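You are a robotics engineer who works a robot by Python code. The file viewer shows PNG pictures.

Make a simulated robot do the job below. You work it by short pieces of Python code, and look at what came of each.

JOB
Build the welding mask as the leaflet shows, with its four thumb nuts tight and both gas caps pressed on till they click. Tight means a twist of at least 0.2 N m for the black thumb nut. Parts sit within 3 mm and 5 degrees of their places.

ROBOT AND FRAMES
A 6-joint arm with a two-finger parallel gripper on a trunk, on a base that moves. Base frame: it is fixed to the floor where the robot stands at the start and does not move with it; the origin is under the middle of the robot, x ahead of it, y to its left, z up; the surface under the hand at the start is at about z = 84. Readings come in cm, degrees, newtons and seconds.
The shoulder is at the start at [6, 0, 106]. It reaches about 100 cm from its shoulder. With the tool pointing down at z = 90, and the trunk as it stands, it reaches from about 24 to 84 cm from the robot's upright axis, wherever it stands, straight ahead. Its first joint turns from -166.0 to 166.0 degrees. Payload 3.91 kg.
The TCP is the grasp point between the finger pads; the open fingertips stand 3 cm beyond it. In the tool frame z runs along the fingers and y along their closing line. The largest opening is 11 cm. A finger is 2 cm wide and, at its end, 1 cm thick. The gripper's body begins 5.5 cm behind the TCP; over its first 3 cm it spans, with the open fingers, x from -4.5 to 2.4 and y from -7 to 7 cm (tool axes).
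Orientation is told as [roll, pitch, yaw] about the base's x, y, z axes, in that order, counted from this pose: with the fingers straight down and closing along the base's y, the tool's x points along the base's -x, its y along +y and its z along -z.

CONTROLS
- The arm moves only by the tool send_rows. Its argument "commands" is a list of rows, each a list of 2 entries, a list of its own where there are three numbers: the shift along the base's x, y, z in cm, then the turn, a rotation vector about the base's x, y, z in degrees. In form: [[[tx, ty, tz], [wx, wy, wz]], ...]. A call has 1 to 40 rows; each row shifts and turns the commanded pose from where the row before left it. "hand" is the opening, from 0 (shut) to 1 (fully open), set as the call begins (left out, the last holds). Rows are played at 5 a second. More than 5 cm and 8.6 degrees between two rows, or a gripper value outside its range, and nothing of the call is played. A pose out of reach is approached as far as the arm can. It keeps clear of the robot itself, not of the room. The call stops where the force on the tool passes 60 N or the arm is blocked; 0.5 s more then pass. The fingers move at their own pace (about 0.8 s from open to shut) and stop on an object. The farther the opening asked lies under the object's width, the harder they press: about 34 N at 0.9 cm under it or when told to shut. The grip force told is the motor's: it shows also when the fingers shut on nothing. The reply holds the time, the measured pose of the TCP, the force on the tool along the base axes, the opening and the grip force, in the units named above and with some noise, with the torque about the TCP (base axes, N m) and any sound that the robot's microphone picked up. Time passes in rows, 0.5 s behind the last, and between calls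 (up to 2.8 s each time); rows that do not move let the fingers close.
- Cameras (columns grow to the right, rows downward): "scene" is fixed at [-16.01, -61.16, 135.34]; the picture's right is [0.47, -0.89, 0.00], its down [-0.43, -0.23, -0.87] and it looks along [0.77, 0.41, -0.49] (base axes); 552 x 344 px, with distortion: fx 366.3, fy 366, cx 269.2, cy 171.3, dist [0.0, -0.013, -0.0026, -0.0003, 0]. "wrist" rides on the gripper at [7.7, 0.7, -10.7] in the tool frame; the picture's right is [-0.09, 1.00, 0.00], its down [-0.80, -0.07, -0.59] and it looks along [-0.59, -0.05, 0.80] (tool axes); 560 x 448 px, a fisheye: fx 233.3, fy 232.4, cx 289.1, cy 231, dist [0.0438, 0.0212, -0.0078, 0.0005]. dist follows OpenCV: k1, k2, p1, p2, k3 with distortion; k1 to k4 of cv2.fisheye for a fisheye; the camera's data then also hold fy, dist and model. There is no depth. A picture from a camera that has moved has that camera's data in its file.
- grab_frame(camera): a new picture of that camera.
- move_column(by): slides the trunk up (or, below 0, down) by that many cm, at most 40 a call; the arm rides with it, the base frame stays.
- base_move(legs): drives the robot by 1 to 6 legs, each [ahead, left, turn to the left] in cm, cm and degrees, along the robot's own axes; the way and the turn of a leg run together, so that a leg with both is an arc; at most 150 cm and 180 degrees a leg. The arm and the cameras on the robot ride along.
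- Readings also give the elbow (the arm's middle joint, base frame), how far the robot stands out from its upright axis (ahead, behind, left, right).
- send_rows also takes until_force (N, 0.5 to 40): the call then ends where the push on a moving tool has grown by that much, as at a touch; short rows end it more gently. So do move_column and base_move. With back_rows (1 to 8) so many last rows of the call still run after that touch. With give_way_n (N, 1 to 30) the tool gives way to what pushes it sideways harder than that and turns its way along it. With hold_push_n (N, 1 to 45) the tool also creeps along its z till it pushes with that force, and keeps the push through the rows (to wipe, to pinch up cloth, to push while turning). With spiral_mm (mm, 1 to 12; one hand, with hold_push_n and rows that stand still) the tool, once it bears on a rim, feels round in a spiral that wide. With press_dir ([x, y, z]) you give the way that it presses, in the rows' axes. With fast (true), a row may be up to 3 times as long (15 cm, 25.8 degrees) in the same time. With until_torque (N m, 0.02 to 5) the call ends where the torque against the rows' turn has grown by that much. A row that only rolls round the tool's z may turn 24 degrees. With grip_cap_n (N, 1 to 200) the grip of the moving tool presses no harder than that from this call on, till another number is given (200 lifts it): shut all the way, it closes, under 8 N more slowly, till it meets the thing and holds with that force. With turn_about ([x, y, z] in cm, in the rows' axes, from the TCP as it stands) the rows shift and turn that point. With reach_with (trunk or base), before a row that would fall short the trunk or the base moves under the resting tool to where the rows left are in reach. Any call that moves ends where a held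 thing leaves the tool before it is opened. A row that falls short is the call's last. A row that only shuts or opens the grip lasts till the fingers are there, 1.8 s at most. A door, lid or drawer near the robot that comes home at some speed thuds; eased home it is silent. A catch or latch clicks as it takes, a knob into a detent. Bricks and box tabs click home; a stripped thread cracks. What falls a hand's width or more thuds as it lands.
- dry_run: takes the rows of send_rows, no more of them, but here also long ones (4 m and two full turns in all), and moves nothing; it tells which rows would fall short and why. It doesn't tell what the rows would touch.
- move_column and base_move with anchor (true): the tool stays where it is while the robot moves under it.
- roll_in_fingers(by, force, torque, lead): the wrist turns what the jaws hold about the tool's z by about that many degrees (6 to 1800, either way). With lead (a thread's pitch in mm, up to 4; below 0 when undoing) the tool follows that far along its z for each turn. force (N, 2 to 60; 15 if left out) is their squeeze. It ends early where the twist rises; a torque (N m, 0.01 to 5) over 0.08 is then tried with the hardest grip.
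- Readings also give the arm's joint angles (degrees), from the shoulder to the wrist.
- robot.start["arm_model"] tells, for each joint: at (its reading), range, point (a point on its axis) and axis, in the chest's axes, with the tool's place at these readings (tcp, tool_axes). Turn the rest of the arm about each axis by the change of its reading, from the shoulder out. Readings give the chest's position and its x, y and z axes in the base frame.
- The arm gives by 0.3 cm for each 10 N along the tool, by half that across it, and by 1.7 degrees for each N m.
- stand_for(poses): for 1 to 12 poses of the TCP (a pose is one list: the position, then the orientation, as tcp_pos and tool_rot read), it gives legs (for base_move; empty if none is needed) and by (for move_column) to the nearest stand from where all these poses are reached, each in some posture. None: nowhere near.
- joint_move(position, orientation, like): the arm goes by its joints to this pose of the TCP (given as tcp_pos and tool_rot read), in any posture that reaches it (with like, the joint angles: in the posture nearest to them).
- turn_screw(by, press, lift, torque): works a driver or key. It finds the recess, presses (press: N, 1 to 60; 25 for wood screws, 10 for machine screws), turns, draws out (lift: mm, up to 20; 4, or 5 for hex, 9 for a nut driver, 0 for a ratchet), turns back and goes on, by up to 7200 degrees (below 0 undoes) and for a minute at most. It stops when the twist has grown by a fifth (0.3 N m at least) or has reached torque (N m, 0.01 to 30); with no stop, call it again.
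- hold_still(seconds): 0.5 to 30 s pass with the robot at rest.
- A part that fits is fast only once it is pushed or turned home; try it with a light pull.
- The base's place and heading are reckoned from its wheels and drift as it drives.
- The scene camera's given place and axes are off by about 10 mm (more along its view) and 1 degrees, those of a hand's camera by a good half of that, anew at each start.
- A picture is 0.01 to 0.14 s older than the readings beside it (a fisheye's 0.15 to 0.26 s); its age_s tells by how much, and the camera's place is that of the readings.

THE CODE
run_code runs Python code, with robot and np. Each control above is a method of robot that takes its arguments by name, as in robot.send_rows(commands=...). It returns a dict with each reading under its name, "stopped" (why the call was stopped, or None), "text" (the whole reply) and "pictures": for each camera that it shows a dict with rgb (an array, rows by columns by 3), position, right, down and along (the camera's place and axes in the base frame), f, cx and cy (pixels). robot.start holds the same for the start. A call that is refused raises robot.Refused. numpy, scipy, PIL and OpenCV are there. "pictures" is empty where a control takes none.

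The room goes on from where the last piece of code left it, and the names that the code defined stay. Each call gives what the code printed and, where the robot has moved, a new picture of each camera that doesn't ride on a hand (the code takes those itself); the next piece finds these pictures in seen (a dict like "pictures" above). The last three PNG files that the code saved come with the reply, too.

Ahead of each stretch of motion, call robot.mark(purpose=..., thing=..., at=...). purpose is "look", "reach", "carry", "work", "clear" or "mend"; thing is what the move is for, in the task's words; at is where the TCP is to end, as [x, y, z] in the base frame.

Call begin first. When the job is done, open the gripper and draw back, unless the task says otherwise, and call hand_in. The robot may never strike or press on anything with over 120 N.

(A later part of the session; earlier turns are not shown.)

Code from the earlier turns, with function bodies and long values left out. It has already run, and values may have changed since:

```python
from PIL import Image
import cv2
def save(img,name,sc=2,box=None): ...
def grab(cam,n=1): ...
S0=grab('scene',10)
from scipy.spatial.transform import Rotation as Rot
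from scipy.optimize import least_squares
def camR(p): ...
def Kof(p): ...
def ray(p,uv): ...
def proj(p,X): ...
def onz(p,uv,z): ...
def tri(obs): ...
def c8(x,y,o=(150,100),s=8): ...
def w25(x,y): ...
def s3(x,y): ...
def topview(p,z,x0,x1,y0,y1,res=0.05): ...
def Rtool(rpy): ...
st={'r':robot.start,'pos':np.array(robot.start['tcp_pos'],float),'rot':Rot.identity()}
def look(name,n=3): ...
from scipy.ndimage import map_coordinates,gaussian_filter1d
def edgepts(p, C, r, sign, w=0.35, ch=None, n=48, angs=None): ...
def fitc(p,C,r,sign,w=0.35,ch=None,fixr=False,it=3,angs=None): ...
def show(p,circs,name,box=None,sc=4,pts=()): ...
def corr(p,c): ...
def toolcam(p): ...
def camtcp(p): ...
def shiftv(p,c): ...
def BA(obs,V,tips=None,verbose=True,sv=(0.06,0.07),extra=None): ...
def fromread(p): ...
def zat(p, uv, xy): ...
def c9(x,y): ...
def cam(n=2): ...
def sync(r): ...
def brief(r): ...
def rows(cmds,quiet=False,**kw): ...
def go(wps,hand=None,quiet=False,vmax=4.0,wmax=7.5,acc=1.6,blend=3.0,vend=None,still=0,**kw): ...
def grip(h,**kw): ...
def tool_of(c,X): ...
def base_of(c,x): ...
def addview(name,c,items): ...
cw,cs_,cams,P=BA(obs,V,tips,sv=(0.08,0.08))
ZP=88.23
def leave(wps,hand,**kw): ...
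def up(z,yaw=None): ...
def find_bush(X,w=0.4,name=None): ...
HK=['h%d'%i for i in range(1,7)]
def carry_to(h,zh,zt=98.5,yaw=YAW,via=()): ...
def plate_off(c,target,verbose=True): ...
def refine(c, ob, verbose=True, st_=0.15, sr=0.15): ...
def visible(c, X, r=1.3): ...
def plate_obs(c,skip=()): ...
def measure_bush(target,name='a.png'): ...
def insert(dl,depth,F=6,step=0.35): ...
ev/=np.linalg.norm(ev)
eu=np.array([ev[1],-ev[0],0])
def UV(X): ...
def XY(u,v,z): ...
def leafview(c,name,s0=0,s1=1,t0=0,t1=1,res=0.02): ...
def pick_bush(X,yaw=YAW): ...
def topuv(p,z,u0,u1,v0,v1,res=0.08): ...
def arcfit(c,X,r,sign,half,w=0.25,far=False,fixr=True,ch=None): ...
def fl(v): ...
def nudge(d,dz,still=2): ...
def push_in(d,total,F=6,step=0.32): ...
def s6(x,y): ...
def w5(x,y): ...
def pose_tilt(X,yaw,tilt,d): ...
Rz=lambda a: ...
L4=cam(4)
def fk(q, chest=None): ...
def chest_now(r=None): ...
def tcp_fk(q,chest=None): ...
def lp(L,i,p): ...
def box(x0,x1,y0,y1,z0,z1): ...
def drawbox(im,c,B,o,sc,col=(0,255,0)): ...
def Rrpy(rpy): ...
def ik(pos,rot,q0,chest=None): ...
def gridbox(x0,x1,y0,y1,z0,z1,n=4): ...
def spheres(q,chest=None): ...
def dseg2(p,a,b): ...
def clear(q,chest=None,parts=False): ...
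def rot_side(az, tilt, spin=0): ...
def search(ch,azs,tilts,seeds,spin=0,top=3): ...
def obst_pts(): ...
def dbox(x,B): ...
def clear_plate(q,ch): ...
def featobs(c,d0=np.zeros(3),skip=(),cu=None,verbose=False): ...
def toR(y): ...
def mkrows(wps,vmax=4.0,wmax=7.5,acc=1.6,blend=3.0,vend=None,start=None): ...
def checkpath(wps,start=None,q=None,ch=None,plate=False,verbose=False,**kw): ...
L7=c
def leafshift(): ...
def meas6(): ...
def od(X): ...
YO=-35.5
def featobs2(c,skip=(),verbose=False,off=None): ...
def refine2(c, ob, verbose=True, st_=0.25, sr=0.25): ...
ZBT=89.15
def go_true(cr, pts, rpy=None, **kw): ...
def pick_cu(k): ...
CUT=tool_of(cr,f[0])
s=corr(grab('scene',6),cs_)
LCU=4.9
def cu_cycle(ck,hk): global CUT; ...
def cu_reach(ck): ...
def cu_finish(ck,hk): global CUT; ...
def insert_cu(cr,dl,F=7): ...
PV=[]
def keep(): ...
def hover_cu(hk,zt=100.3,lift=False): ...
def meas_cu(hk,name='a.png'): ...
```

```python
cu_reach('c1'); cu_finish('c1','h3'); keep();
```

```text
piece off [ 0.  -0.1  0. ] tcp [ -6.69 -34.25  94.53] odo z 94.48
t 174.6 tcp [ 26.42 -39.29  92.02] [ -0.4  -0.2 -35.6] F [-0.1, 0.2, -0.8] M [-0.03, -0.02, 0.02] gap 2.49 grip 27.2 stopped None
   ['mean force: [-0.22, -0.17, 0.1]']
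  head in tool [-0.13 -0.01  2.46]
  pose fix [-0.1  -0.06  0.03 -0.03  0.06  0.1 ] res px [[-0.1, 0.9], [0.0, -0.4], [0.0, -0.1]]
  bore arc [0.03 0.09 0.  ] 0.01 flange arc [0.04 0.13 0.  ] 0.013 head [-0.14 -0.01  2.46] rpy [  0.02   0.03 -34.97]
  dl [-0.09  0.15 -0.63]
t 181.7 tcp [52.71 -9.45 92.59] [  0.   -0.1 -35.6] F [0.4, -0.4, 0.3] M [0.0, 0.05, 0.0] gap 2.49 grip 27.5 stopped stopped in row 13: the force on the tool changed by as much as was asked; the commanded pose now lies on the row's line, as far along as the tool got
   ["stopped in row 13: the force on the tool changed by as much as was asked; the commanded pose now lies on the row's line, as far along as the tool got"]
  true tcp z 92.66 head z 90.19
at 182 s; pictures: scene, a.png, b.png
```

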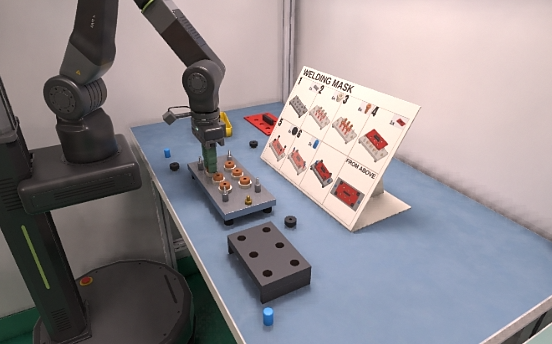

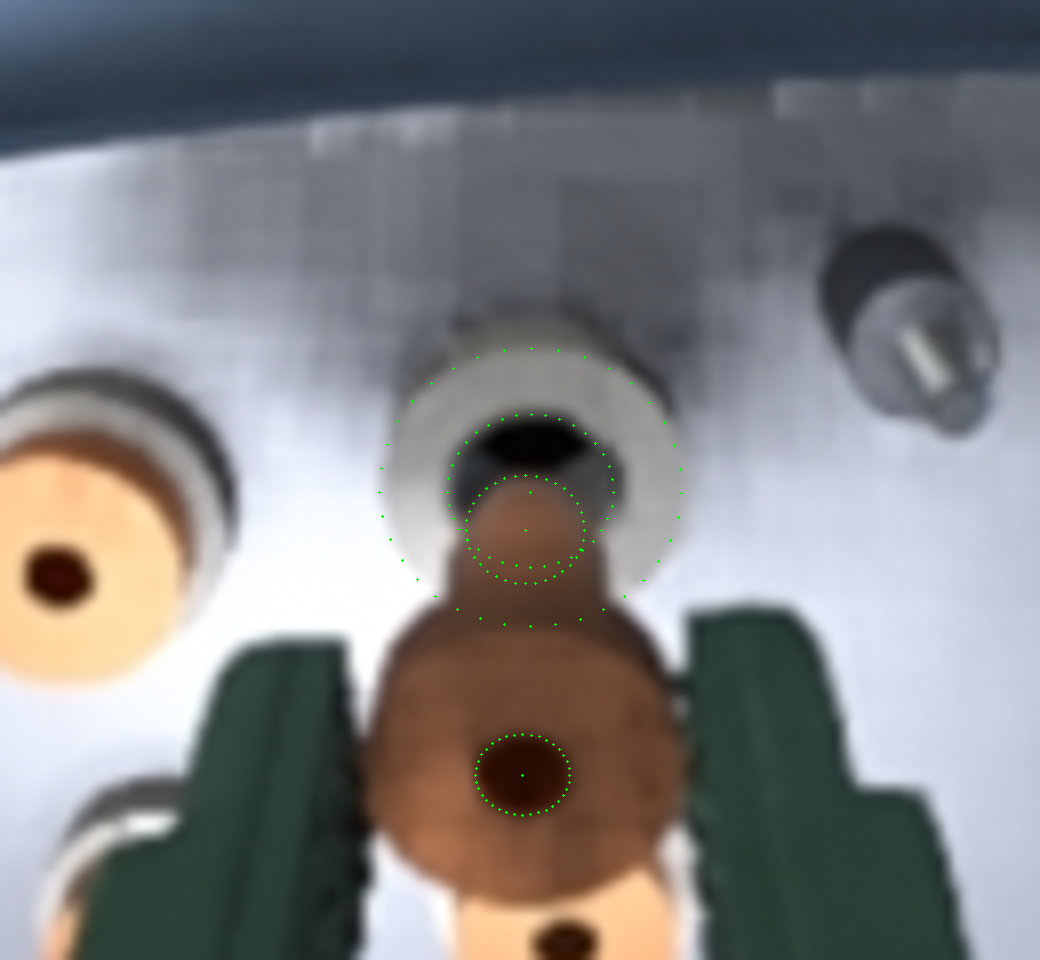

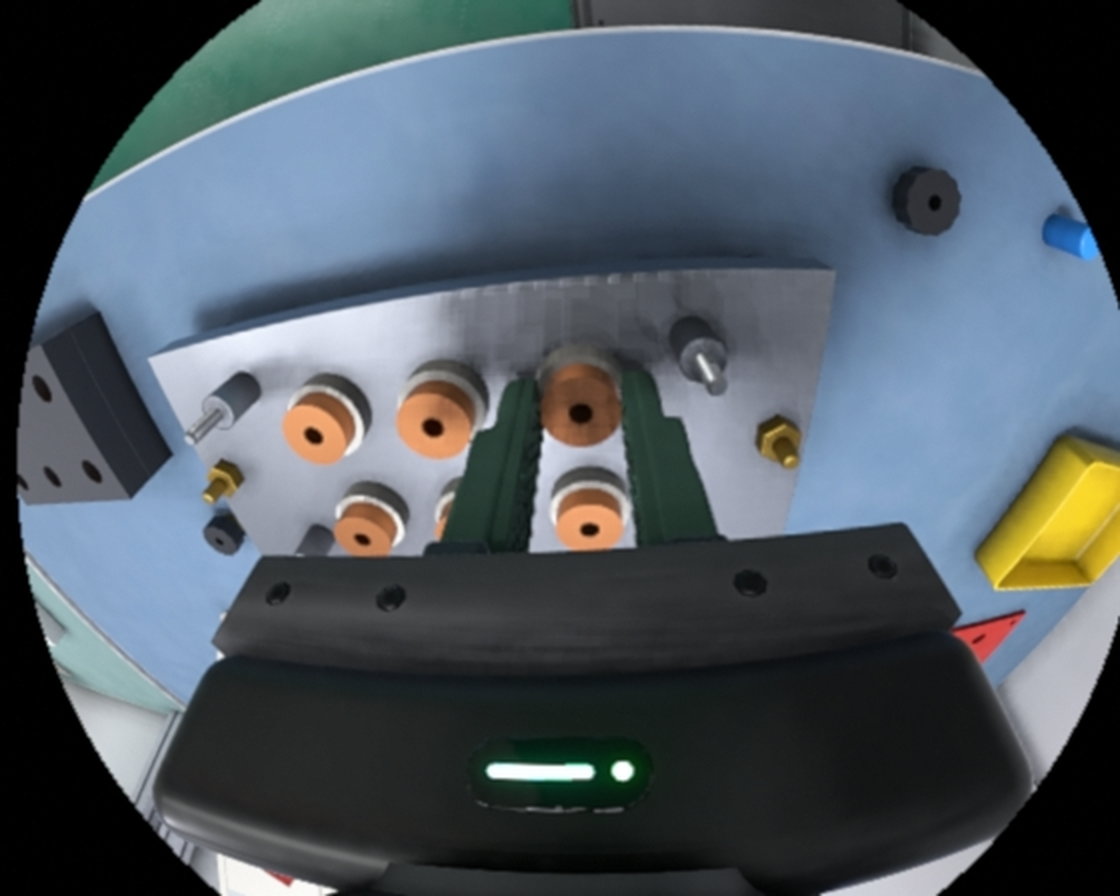

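```python
Y2O=-125.5
hp=XY(31.55,37.65,96)
wps=[up(97.5,None),(XY(12,27,99),-85.0),(XY(31.55,37.65,99),Y2O),(hp,Y2O)]
checkpath(wps,blend=4)
robot.mark(purpose='reach',thing='red plate',at=fl(XY(31.55,37.65,88.5)))
leave(wps,0.32,vend=0.9)
c=cam(4); R1=c; save(c['rgb'],'a.png',2.5)
Image.fromarray(topuv(c,84.85,22,42,24,52,0.025)).save('b.png')
```

```text
16 rows; end q [-10.  51.   0.  65.  -0.  64. 101.] max dq 13.4 clearances: {}
every row is in reach
t 187.3 tcp [100.29  -2.42  95.95] [  -0.     0.1 -125.4] F [0.2, 0.2, 0.2] M [-0.02, 0.0, 0.0] gap 3.47 grip 0.1 stopped None
   ['mean force: [0.11, -0.04, -0.03]']
at 187 s; pictures: scene, a.png, b.png
```

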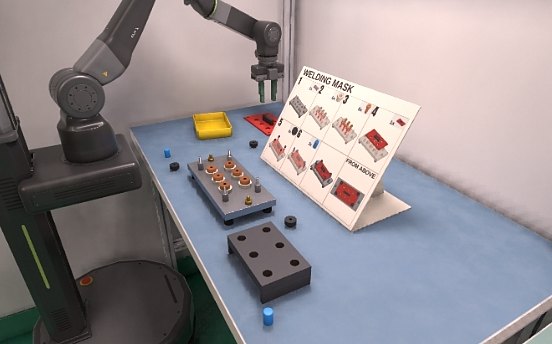

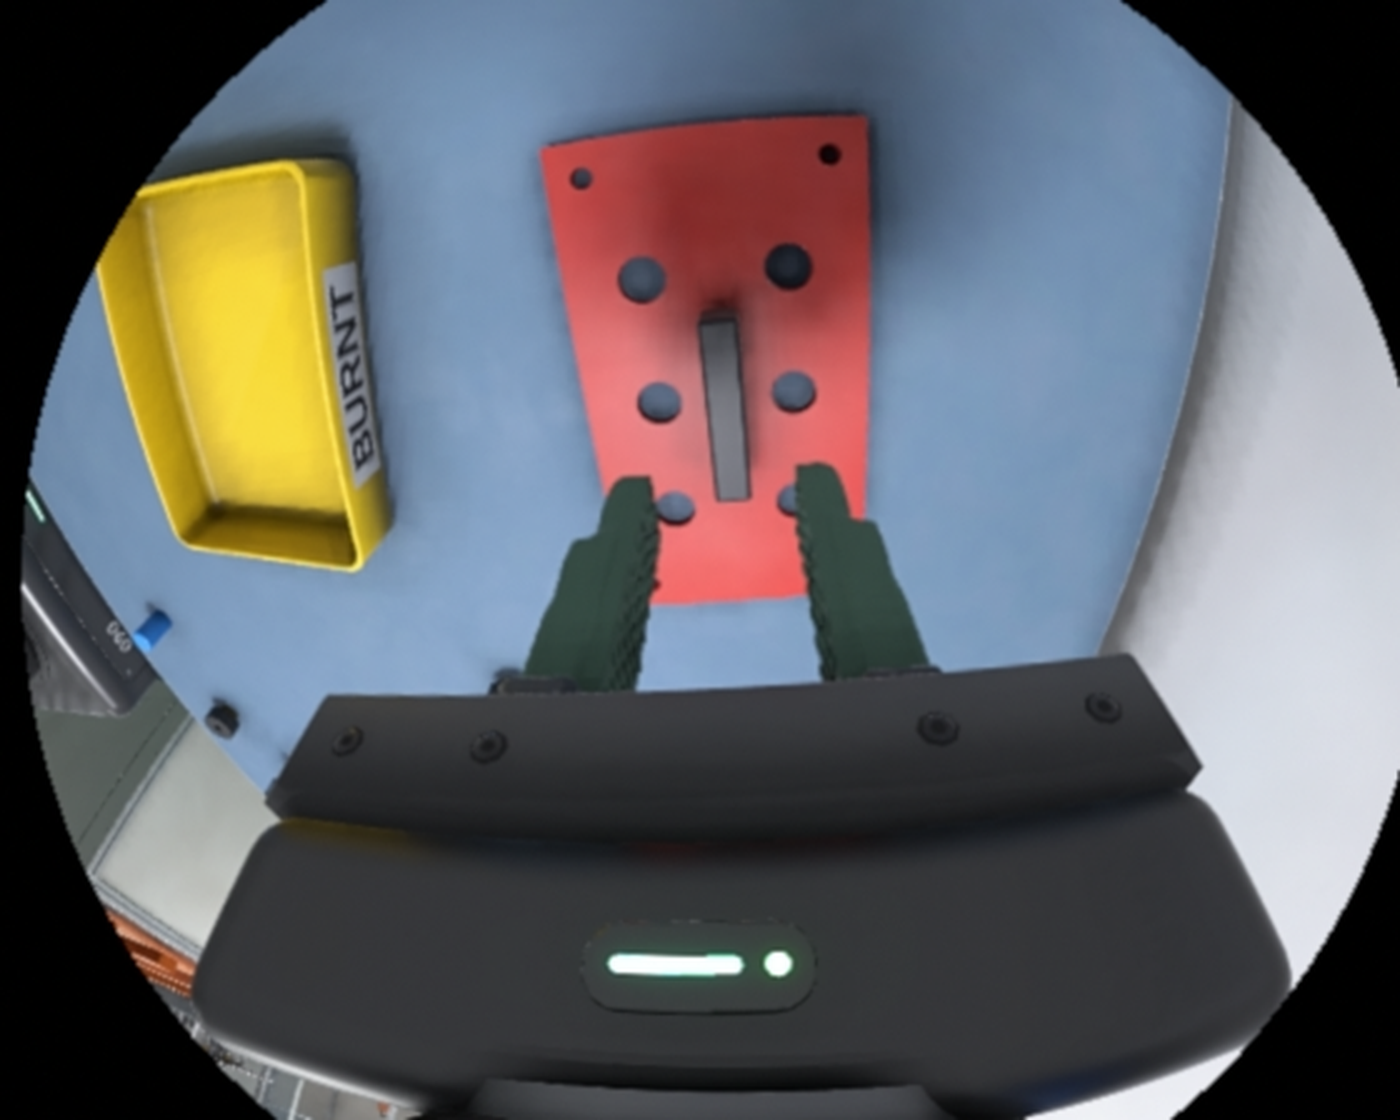

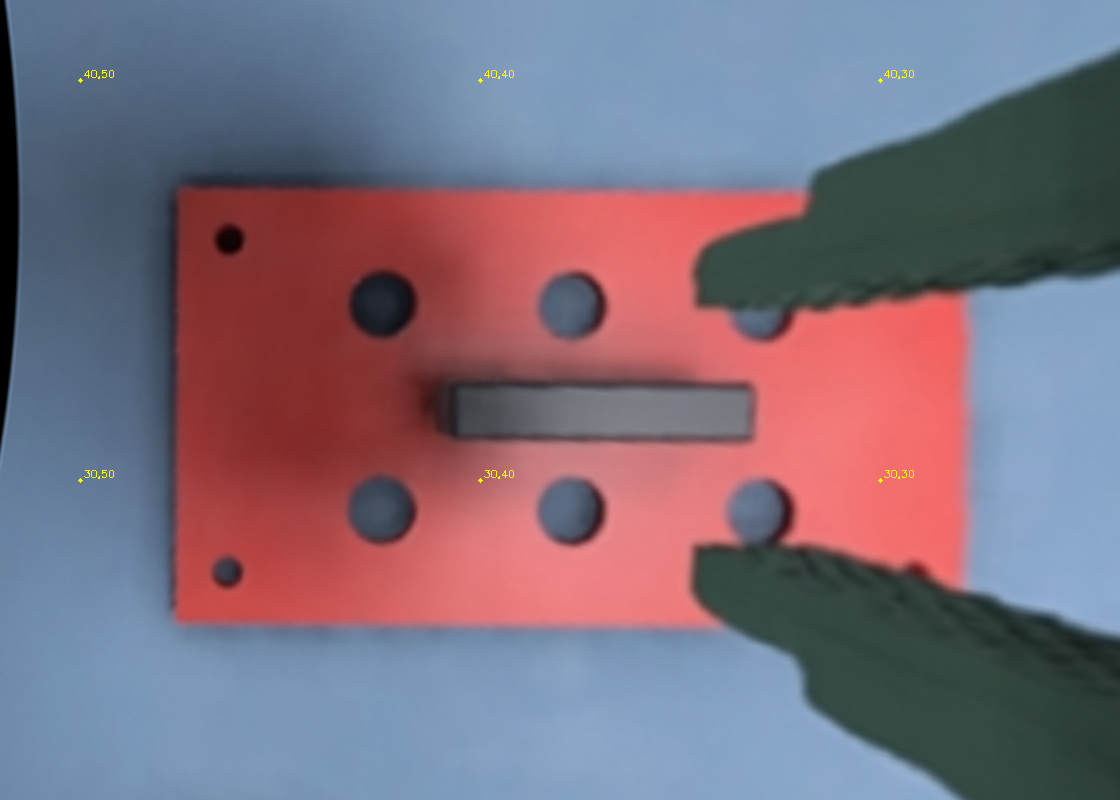

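```python
RED=[1,-0.5,-0.5]
ZR=84.85
pts={'B1':(641,279),'B2':(788,266),'B3':(659,401),'B4':(793,391),'S1':(581,178),'S2':(829,154)}
rh={}
for k,uv in pts.items():
    f=fitc(c,onz(c,w25(*uv),ZR),0.82 if k[0]=='B' else 0.37,1,0.2,RED); rh[k]=f[0]; print(k,UV(f[0]),np.round(f[1:3],3))
print('pitch u',np.linalg.norm(rh['B1']-rh['B2']),np.linalg.norm(rh['B3']-rh['B4']),'v',np.linalg.norm(rh['B1']-rh['B3']),np.linalg.norm(rh['B2']-rh['B4']),'small',np.linalg.norm(rh['S1']-rh['S2']))
rc=(rh['B3']+rh['B4'])/2; e_=(rh['S1']+rh['S2'])/2-rc; print('centre',UV(rc),'L',np.linalg.norm(e_),'angle',np.degrees(np.arctan2(e_[1],e_[0])))
# handle top height from the side view
print('handle',tri([(c,w25(733,499)),(L4,w25(806,580))]), [UV(zat(c,w25(*uv),rc+s*3.4*e_/np.linalg.norm(e_))) for uv,s in(((718,322),1),((733,499),-1))])
# studs overlay
SU,SV=4.15,8.57
def studcirc(zs=90.2,zt=92.1):
    o=[]
    for su in(-1,1):
        for sv in(-1,1): o+=[(XY(su*SU,sv*SV,zs),0.7),(XY(su*SU,sv*SV,zt),0.3),(XY(su*SU,sv*SV,ZP),0.7)]
    return o
show(PV[0],studcirc(),'a.png',box=(90,60,480,270),sc=4)
show(PV[3],studcirc(),'b.png',box=(140,130,520,280),sc=4)
```

```text
B1 [29.28 42.49 84.85] [0.82 0.  ]
B2 [34.39 42.45 84.85] [0.81 0.  ]
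B3 [29.24 37.76 84.85] [0.8 0. ]
B4 [34.37 37.73 84.85] [0.81 0.  ]
S1 [27.73 46.32 84.85] [0.34 0.  ]
S2 [36.   46.27 84.85] [0.33 0.01]
pitch u 5.117902726107575 5.127771172568201 v 4.7242736426336585 4.715832301459868 small 8.275264176630362
centre [31.8  37.75 84.85] L 8.545679183399434 angle 54.56246577918481
handle (array([98.33, -5.24, 86.84]), [array([1.1, 1.6]), array([ 0.9, -0.9])]) [array([31.86, 41.14, 87.32]), array([31.75, 34.35, 86.83])]
at 187 s; pictures: a.png, b.png
```

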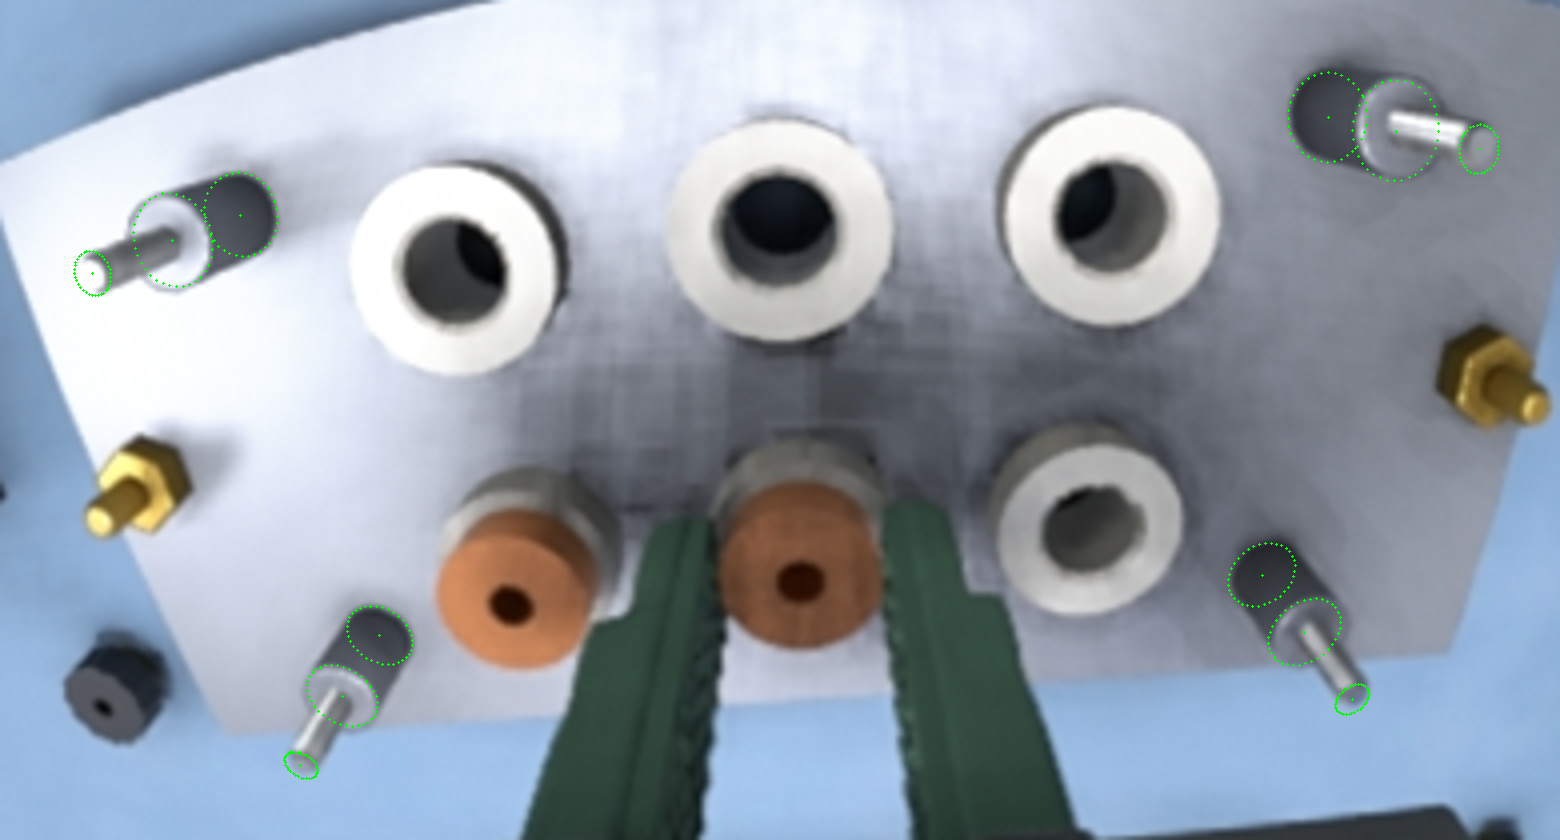

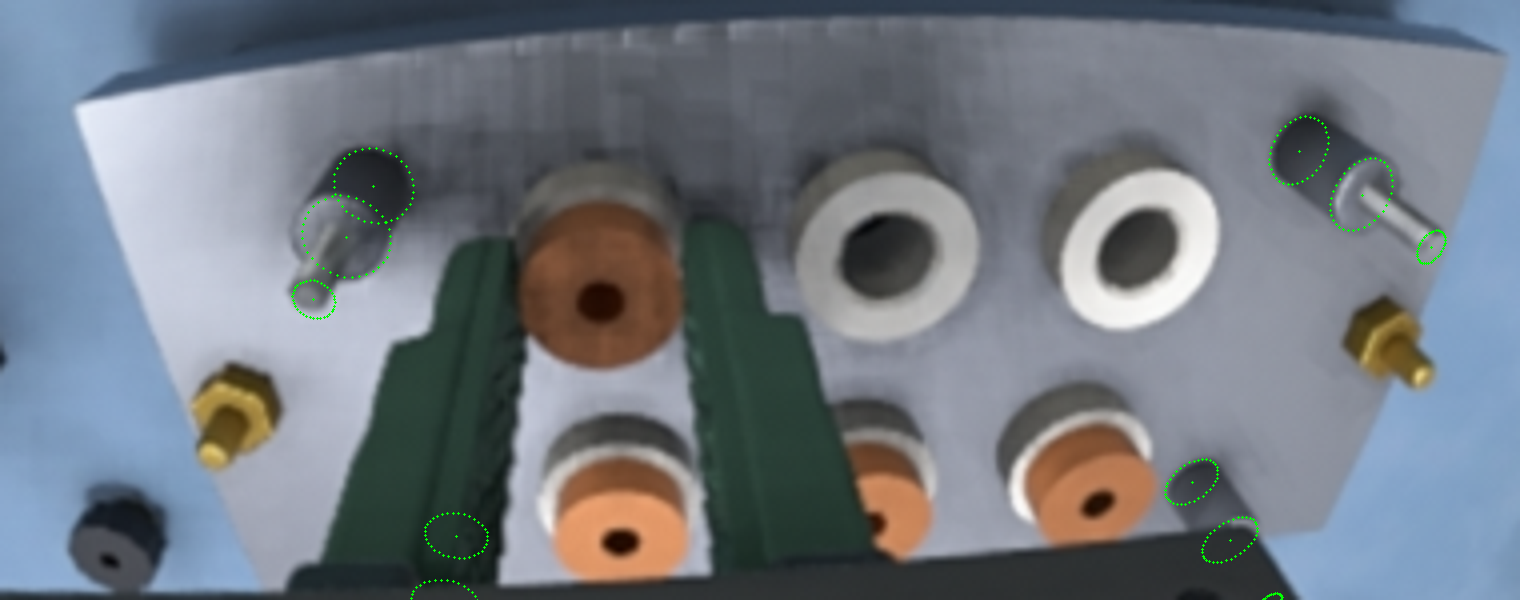

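```python
SU,SV=4.165,8.6; ZS=90.2; ZTIP=92.05
X=XY(31.8,37.7,88.1)
go([([X[0],X[1],91.5],-125.44),(X,-125.44)],vmax=2.2,vend=0.7,quiet=True)
r=grip(0.0)
c=cam(4); save(c['rgb'],'a.png',2.5)
def red_in_hand(c,guess):
    # guess: (x,y,z,yaw deg,tilt about y,tilt about x) of the plate's top centre in the tool frame
    loc=np.array([[4.75,-2.58,0],[4.75,2.58,0],[SV,-SU,0],[SV,SU,0],[0,-2.58,0],[0,2.58,0]]); rr=[0.81,0.81,0.34,0.34,0.81,0.81]
    def W(g): return g[:3]+Rot.from_euler('zyx',g[3:6],degrees=True).apply(loc)
    g0=np.array(guess,float); U=[];I=[]
    for i in range(4):
        f=fitc(c,base_of(c,W(g0)[i]),rr[i],1,0.22,RED)
        if f and f[2]<0.02: U.append(proj(c,f[0])); I.append(i)
    f=lambda g:np.r_[((proj(c,np.array([base_of(c,w) for w in W(g)[I]]))-np.array(U))/0.12).ravel(),(g[4:6]-g0[4:6])/0.3,(g[2]-g0[2])/0.3]
    so=least_squares(f,g0); print('  plate in hand',so.x,I,(so.fun[:-3]*0.12).round(2)); return so.x
RG=red_in_hand(c,[0,0,c['tcp'][2]-84.71,0,0,0])
```

```text
t 189.6 tcp [99.97 -2.27 87.91] [  -0.    -0.1 -125.4] F [-0.1, -0.6, 0.2] M [-0.02, 0.07, 0.06] gap 1.35 grip 34.1 stopped None
   ['mean force: [0.11, -0.17, 0.46]']
  plate in hand [ 0.11  0.01  3.33  0.02 -0.01 -0.05] [0, 1, 2, 3] [-0.05 -0.12  0.11 -0.   -0.04  0.07 -0.02  0.06]
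at 190 s; pictures: scene, a.png
```

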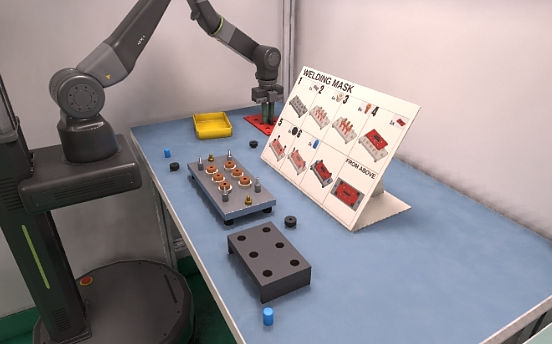

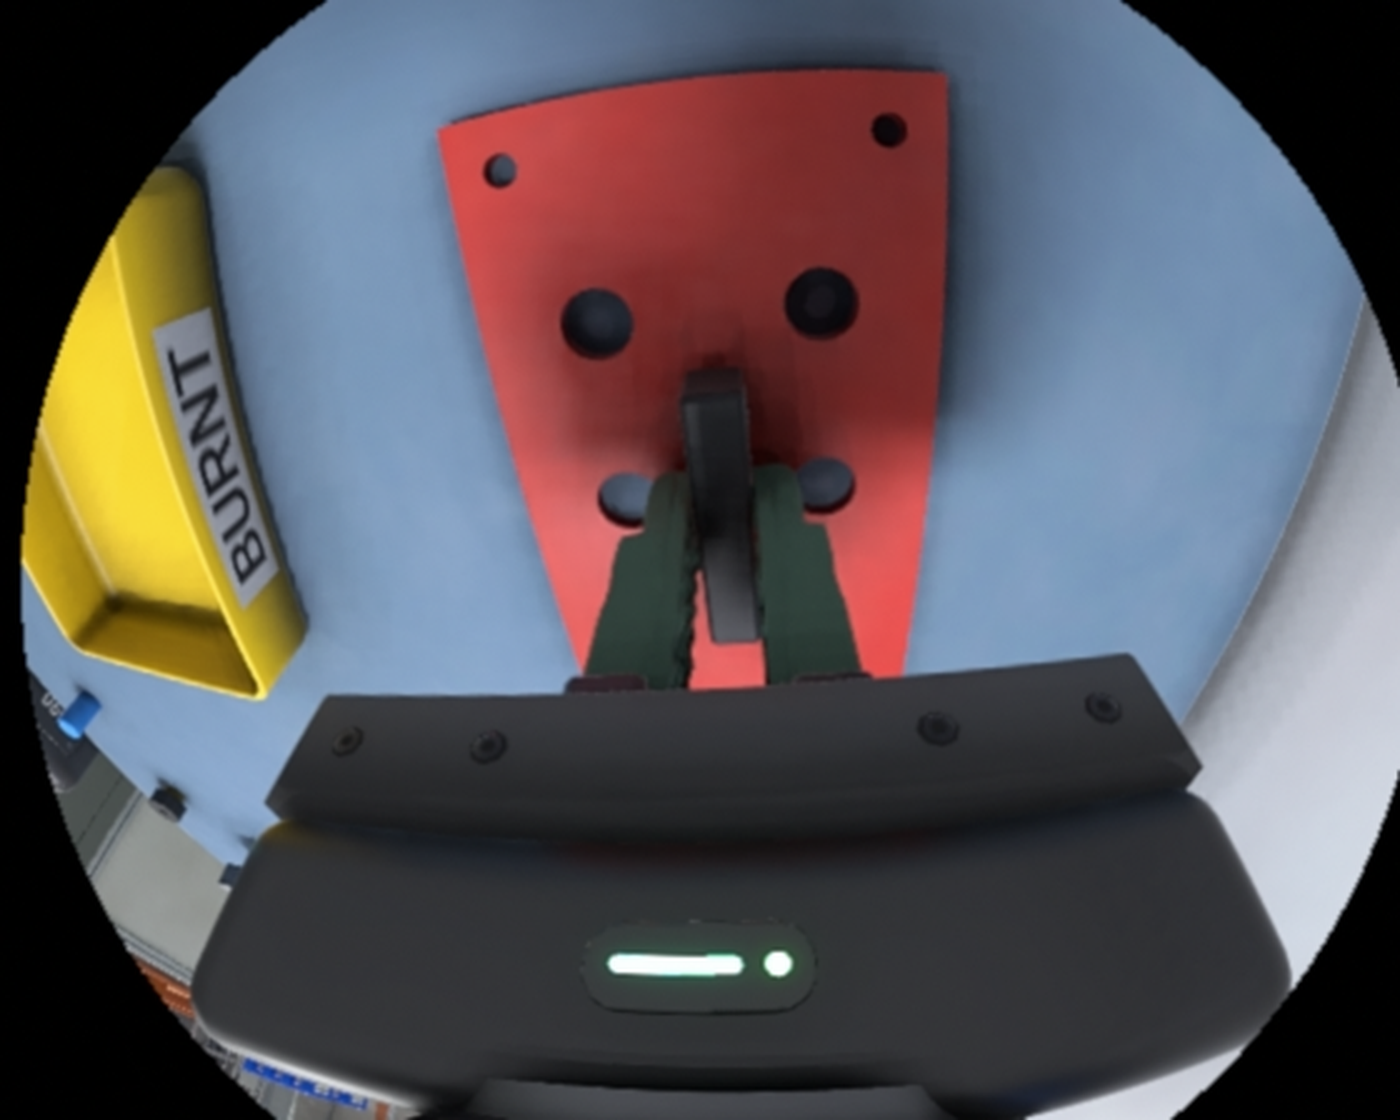

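```python
def edge_line(c,A,B,nrm,w=0.3,n=14,sign=0,ch=None):
    g=c['rgb'].astype(float); g=g.mean(2) if ch is None else g@np.array(ch,float); out=[]
    ts=np.linspace(-w,w,41)
    for s in np.linspace(0,1,n):
        X=A+(B-A)*s+ts[:,None]*nrm; uv=proj(c,X)
        if uv[:,1].min()<1 or np.hypot(uv[:,0]-289,uv[:,1]-231).max()>276: continue
        v=map_coordinates(g,[uv[:,1],uv[:,0]],order=1); step=np.linalg.norm(uv[-1]-uv[0])/40
        d=gaussian_filter1d(v,max(0.6/step,1),order=1,mode='nearest')/step; d=np.abs(d) if sign==0 else d*sign
        k=int(np.argmax(d))
        if k<2 or k>38 or d[k]<2.5: continue
        o=0.5*(d[k-1]-d[k+1])/(d[k-1]-2*d[k]+d[k+1]-1e-9); out.append((s,ts[k]+o*(ts[1]-ts[0]),uv[k]+o*(uv[k+1]-uv[k-1])/2))
    return out
L7t=refine2(L7,[(P[k]+[0,0,0.92],proj(L7,fitc(L7,od(P[k]+[0,0,0.92]),0.83,1,0.35)[0]),0.4) for k in HK[1:]]+[(P['h1'],proj(L7,fitc(L7,od(P['h1']),1.2,1,0.3)[0]),0.2)])
for cc in [PV[0],PV[1],L7t,cams['W4']]:
    res=[]
    for A,B,nr in((XY(-5.8,13.56,ZP),XY(5,13.56,ZP),ev),(XY(-5.8,-13.56,ZP),XY(5,-13.56,ZP),-ev),(XY(-6.38,-12,ZP),XY(-6.38,12,ZP),-eu),(XY(6.38,9.5,ZP),XY(6.38,13,ZP),eu)):
        e=edge_line(cc,A,B,nr,ch=[1,0,-0.6]); res.append(np.round(np.median([x[1] for x in e]),3) if e else None)
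    print(res)
tgt=od(XY(0,0,96.45))-0.11*ev
wps=[up(98.5,None),(XY(8,32,98.5),Y2O),(tgt+[0,0,2.2]+3*ev,Y2O),(tgt+[0,0,2.2],Y2O),(tgt,Y2O)]
checkpath(wps,blend=4)
robot.mark(purpose='carry',thing='red plate',at=fl(od(XY(0,0,93.9))))
go(wps,blend=5,vmax=3.4,acc=1.0,vend=0.7,still=2)
c=cam(4); save(c['rgb'],'a.png',2.5); RG=red_in_hand(c,RG)
s=grab('scene',4); save(s['rgb'],'b.png',9,(170,120,300,230))
```

```text
pose fix [-0.13 -0.19 -0.12  0.11 -0.05  0.16] res px [[-0.5, -0.0], [-0.7, -0.0], [0.2, 0.2], [0.1, -0.0], [0.2, 0.2], [0.1, -0.1]]
[np.float64(0.092), np.float64(0.067), np.float64(0.067), np.float64(-0.046)]
[np.float64(-0.024), np.float64(0.049), np.float64(0.038), np.float64(-0.158)]
[np.float64(0.144), np.float64(0.124), np.float64(0.095), np.float64(0.003)]
[np.float64(0.115), np.float64(0.14), np.float64(0.071), np.float64(0.056)]
20 rows; end q [42. 35.  0. 96.  0. 49. 49.] max dq 7.6 clearances: {}
every row is in reach
t 191.5 tcp [94.43  0.12 98.61] [  -0.1    0.1 -125.5] F [0.7, 0.4, -0.2] M [-0.03, -0.01, -0.02] gap 0.0 grip 25.8 stopped stopped in row 8: the held thing left the tool; the commanded pose is now the measured one
   ['stopped in row 8: the held thing left the tool; the commanded pose is now the measured one']
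Traceback (most recent call last):
  File "code69", line 25, in <module>
    c=cam(4); save(c['rgb'],'a.png',2.5); RG=red_in_hand(c,RG)
                                             ~~~~~~~~~~~^^^^^^
  File "code68", line 16, in red_in_hand
    so=least_squares(f,g0); print('  plate in hand',so.x,I,(so.fun[:-3]*0.12).round(2)); return so.x
  File "code68", line 15, in <lambda>
    f=lambda g:np.r_[((proj(c,np.array([base_of(c,w) for w in W(g)[I]]))-np.array(U))/0.12).ravel(),(g[4:6]-g0[4:6])/0.3,(g[2]-g0[2])/0.3]
                       ~~~~^^^^^^^^^^^^^^^^^^^^^^^^^^^^^^^^^^^^^^^^^^^^^
  File "code3", line 38, in proj
    return uv[0] if one else uv
           ~~^^^
IndexError: index 0 is out of bounds for axis 0 with size 0
at 192 s; pictures: scene, a.png
```

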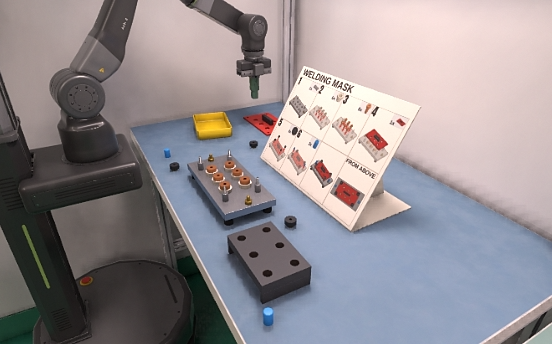

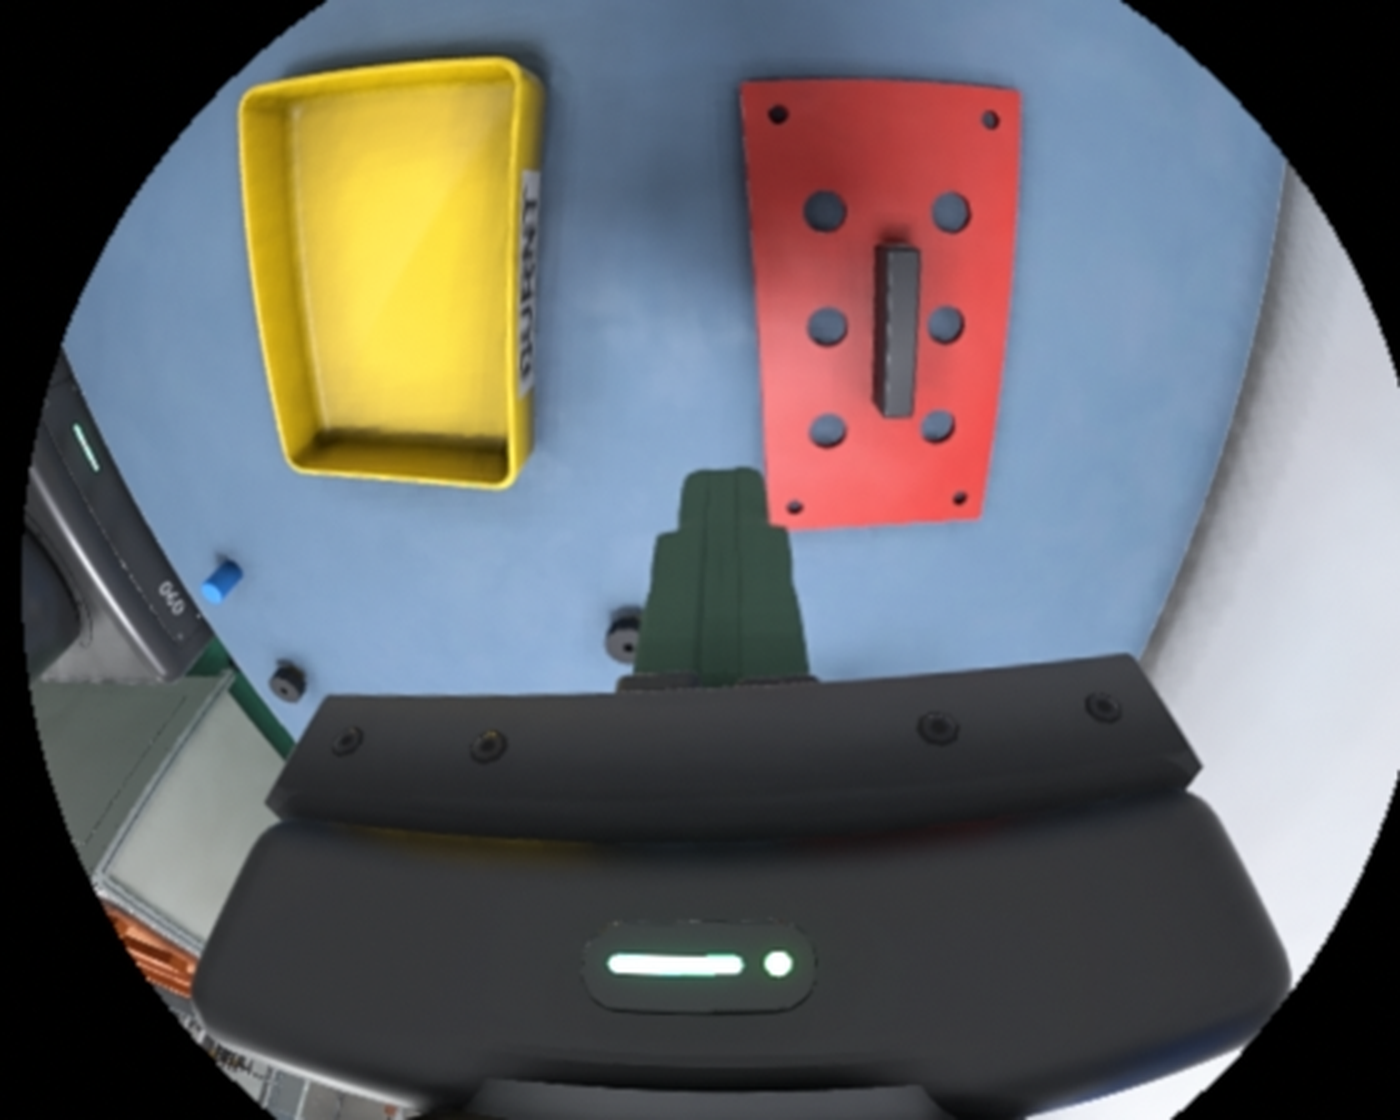

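```python
print(st['r']['text'])
rr=robot.hold_still(seconds=0.5); sync(rr); brief(rr)
c=cam(5); R2=c
pts={'B1':(825,211),'B2':(950,212),'B3':(827,326),'B4':(945,325),'B5':(827,430),'B6':(937,425),'S1':(778,114),'S2':(990,120),'S3':(794,507),'S4':(960,498)}
rh2={}
for k,uv in pts.items():
    f=fitc(c,onz(c,w25(*uv),84.71),0.82 if k[0]=='B' else 0.37,1,0.3,RED); rh2[k]=f[0]; print(k,UV(f[0]),np.round(f[1:3],3))
save(c['rgb'],'a.png',10,(320,80,400,185))
s=grab('scene',8); save(s['rgb'],'b.png',20,(235,100,290,145))
save(L4['rgb'],'c.png',8,(260,170,430,260))
```

```text
time: 191.5
tcp_pos: [94.5, -0.18, 98.46]
tool_rot: [-0.1, 0.0, -125.5]
ft_force: [0.7, 0.4, -0.2]
moment: [-0.03, -0.01, -0.02]
finger_gap: 0.0
grip_force: 25.8
joint angles: [-9.5, 42.6, 0.0, 76.6, 0.0, 60.7, 100.0]
elbow: [70.86, 18.42, 140.99]
joints allow a turn about the tool's z of: [70.0, -270.0]
trunk travel left (down, up): [-47.5, 6.5]
robot x, y, heading: [43.13, 32.31, -35.2]
stands out: [66.6, 28.0, 28.0, 28.0]
chest position: [43.17, 32.62, 106.02]
chest axes: [[0.8191, -0.5736, -0.0024], [0.5736, 0.8191, -0.0004], [0.0023, -0.001, 1.0]]
stopped in row 8: the held thing left the tool; the commanded pose is now the measured one
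t 192.1 tcp [94.28  0.06 98.53] [   0.1    0.1 -125.5] F [0.6, -0.2, -0.6] M [-0.02, 0.0, 0.0] gap 0.0 grip 26.8 stopped None
   ['mean force: [-0.5, -0.23, -0.18]']
B1 [29.82 42.68 84.71] [0.76 0.08]
B2 [34.28 42.53 84.71] [0.83 0.02]
B3 [29.02 37.87 84.71] [0.75 0.01]
B4 [34.33 37.88 84.71] [0.7  0.02]
B5 [29.19 33.28 84.71] [0.83 0.02]
B6 [34.3  33.23 84.71] [0.88 0.01]
S1 [28.33 46.72 84.71] [0.52 0.03]
S2 [35.83 46.31 84.71] [0.38 0.01]
S3 [28.06 29.8  84.71] [0.42 0.01]
S4 [35.75 29.17 84.71] [0.52 0.01]
at 192 s; pictures: scene, a.png, b.png, c.png
```

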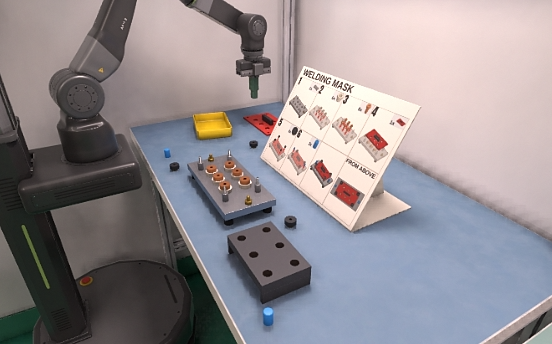

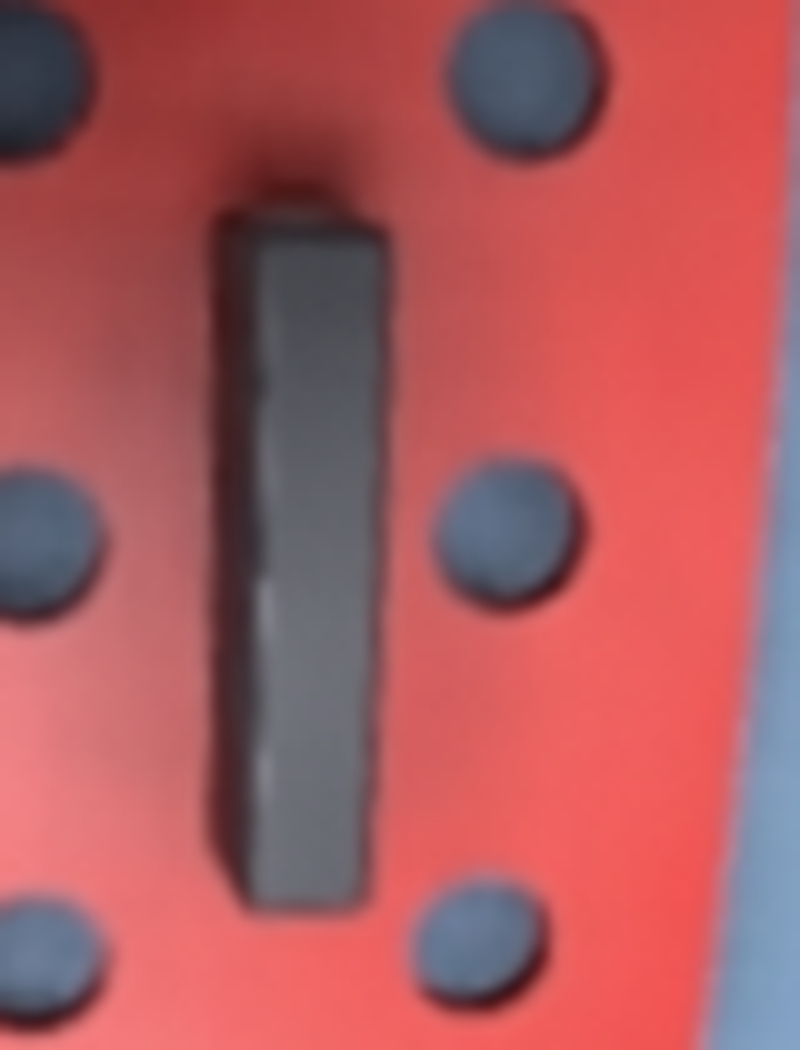

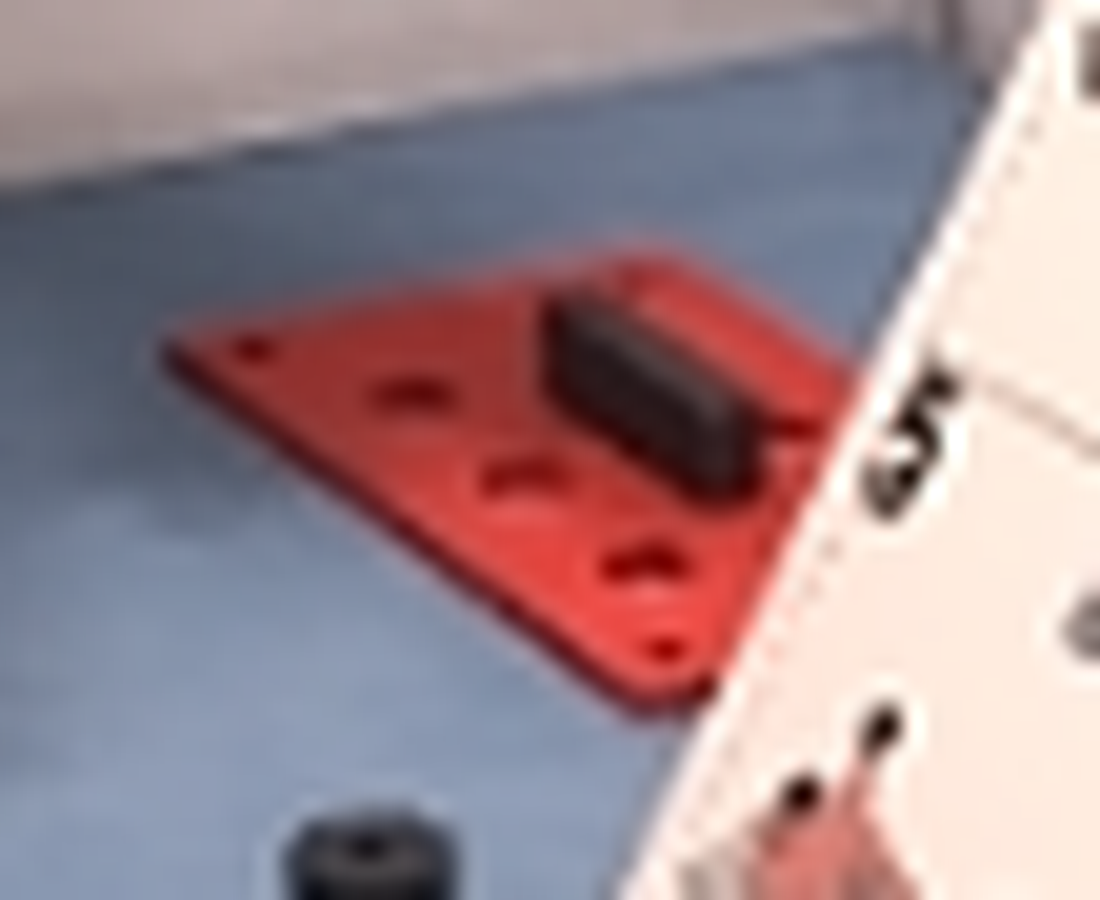

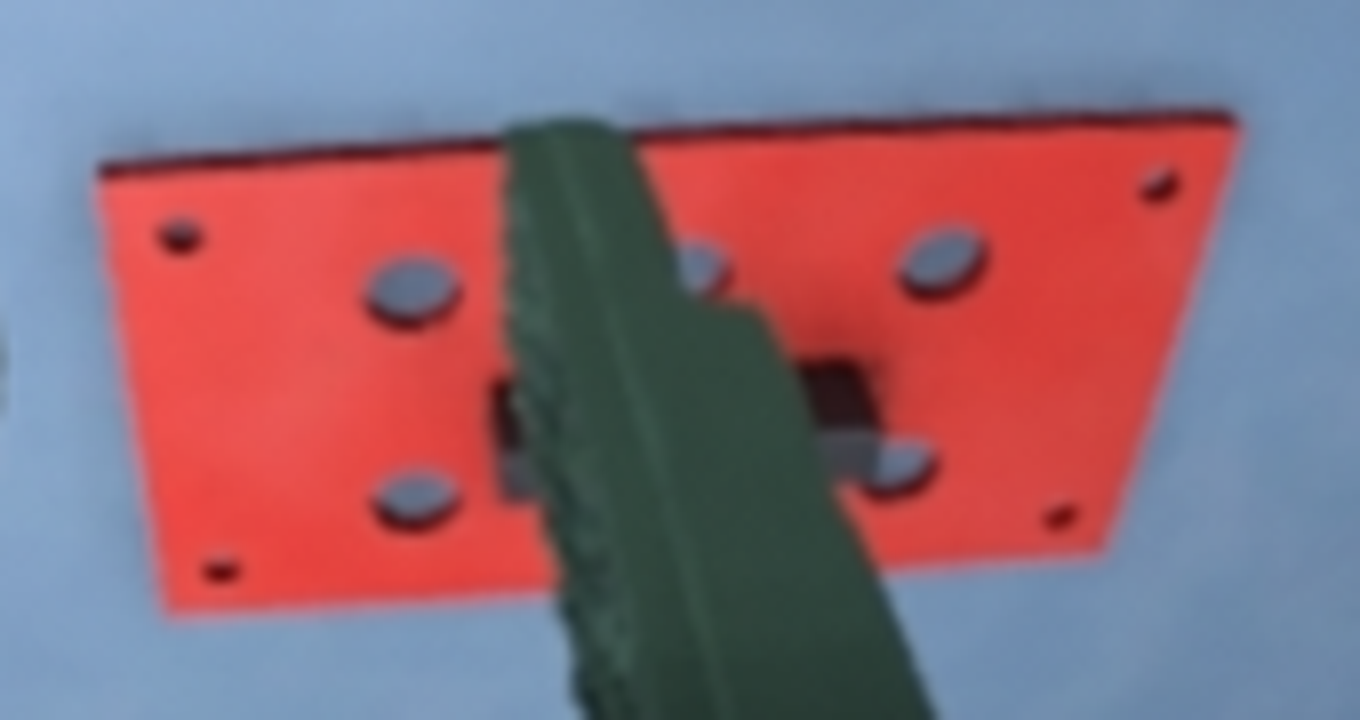

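```python
for k,X in rh2.items():
    r0=0.82 if k[0]=='B' else 0.35
    u0=31.8+(-1 if k in('B1','B3','B5','S1','S3') else 1)*(2.58 if k[0]=='B' else SU); v0=37.7+{'B1':4.75,'B2':4.75,'B3':0,'B4':0,'B5':-4.75,'B6':-4.75,'S1':SV,'S2':SV,'S3':-SV,'S4':-SV}[k]
    f=fitc(c,XY(u0,v0,84.71),r0,1,0.3,RED); rh2[k]=f[0]; print(k,UV(f[0])-[u0,v0,0],np.round(f[1:3],3))
s=grab('scene',10)
d=np.abs(s['rgb'].astype(int)-S0['rgb'].astype(int)).sum(2)
for b in((244,110,272,136),(190,108,236,142)):
    a=S0['rgb'][b[1]:b[3],b[0]:b[2]].astype(np.float32); e=s['rgb'][b[1]:b[3],b[0]:b[2]].astype(np.float32)
    a=a[...,0]-a[...,2]; e=e[...,0]-e[...,2]
    W_=np.eye(2,3,dtype=np.float32); print(cv2.findTransformECC(a,e,W_,cv2.MOTION_TRANSLATION,(3,100,1e-6),None,1))
Image.fromarray(np.hstack([np.array(Image.fromarray(x['rgb']).crop((235,100,290,145)).resize((770,630),Image.BICUBIC)) for x in(S0,s)])).save('a.png')
show(c,[(X,0.82 if k[0]=='B' else 0.35) for k,X in rh2.items()],'b.png',box=(280,20,430,225),sc=5)
```

```text
B1 [-0.29  0.09 84.71] [0.82 0.  ]
B2 [-0.31  0.   84.71] [0.81 0.01]
B3 [-0.36  0.1  84.71] [0.81 0.01]
B4 [-0.38  0.02 84.71] [0.81 0.01]
B5 [-0.41  0.1  84.71] [0.79 0.01]
B6 [-0.44  0.03 84.71] [0.8 0. ]
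S1 [-0.22  0.09 84.71] [0.33 0.01]
S2 [-0.26 -0.03 84.71] [0.32 0.01]
S3 [-0.39  0.14 84.71] [0.28 0.01]
S4 [-0.44 -0.02 84.71] [0.34 0.01]
(0.9719199986675495, array([[ 1.  ,  0.  , -0.42],
       [ 0.  ,  1.  ,  0.14]], dtype=float32))
(0.9990817734456997, array([[1.  , 0.  , 0.06],
       [0.  , 1.  , 0.04]], dtype=float32))
at 192 s; pictures: a.png, b.png
```

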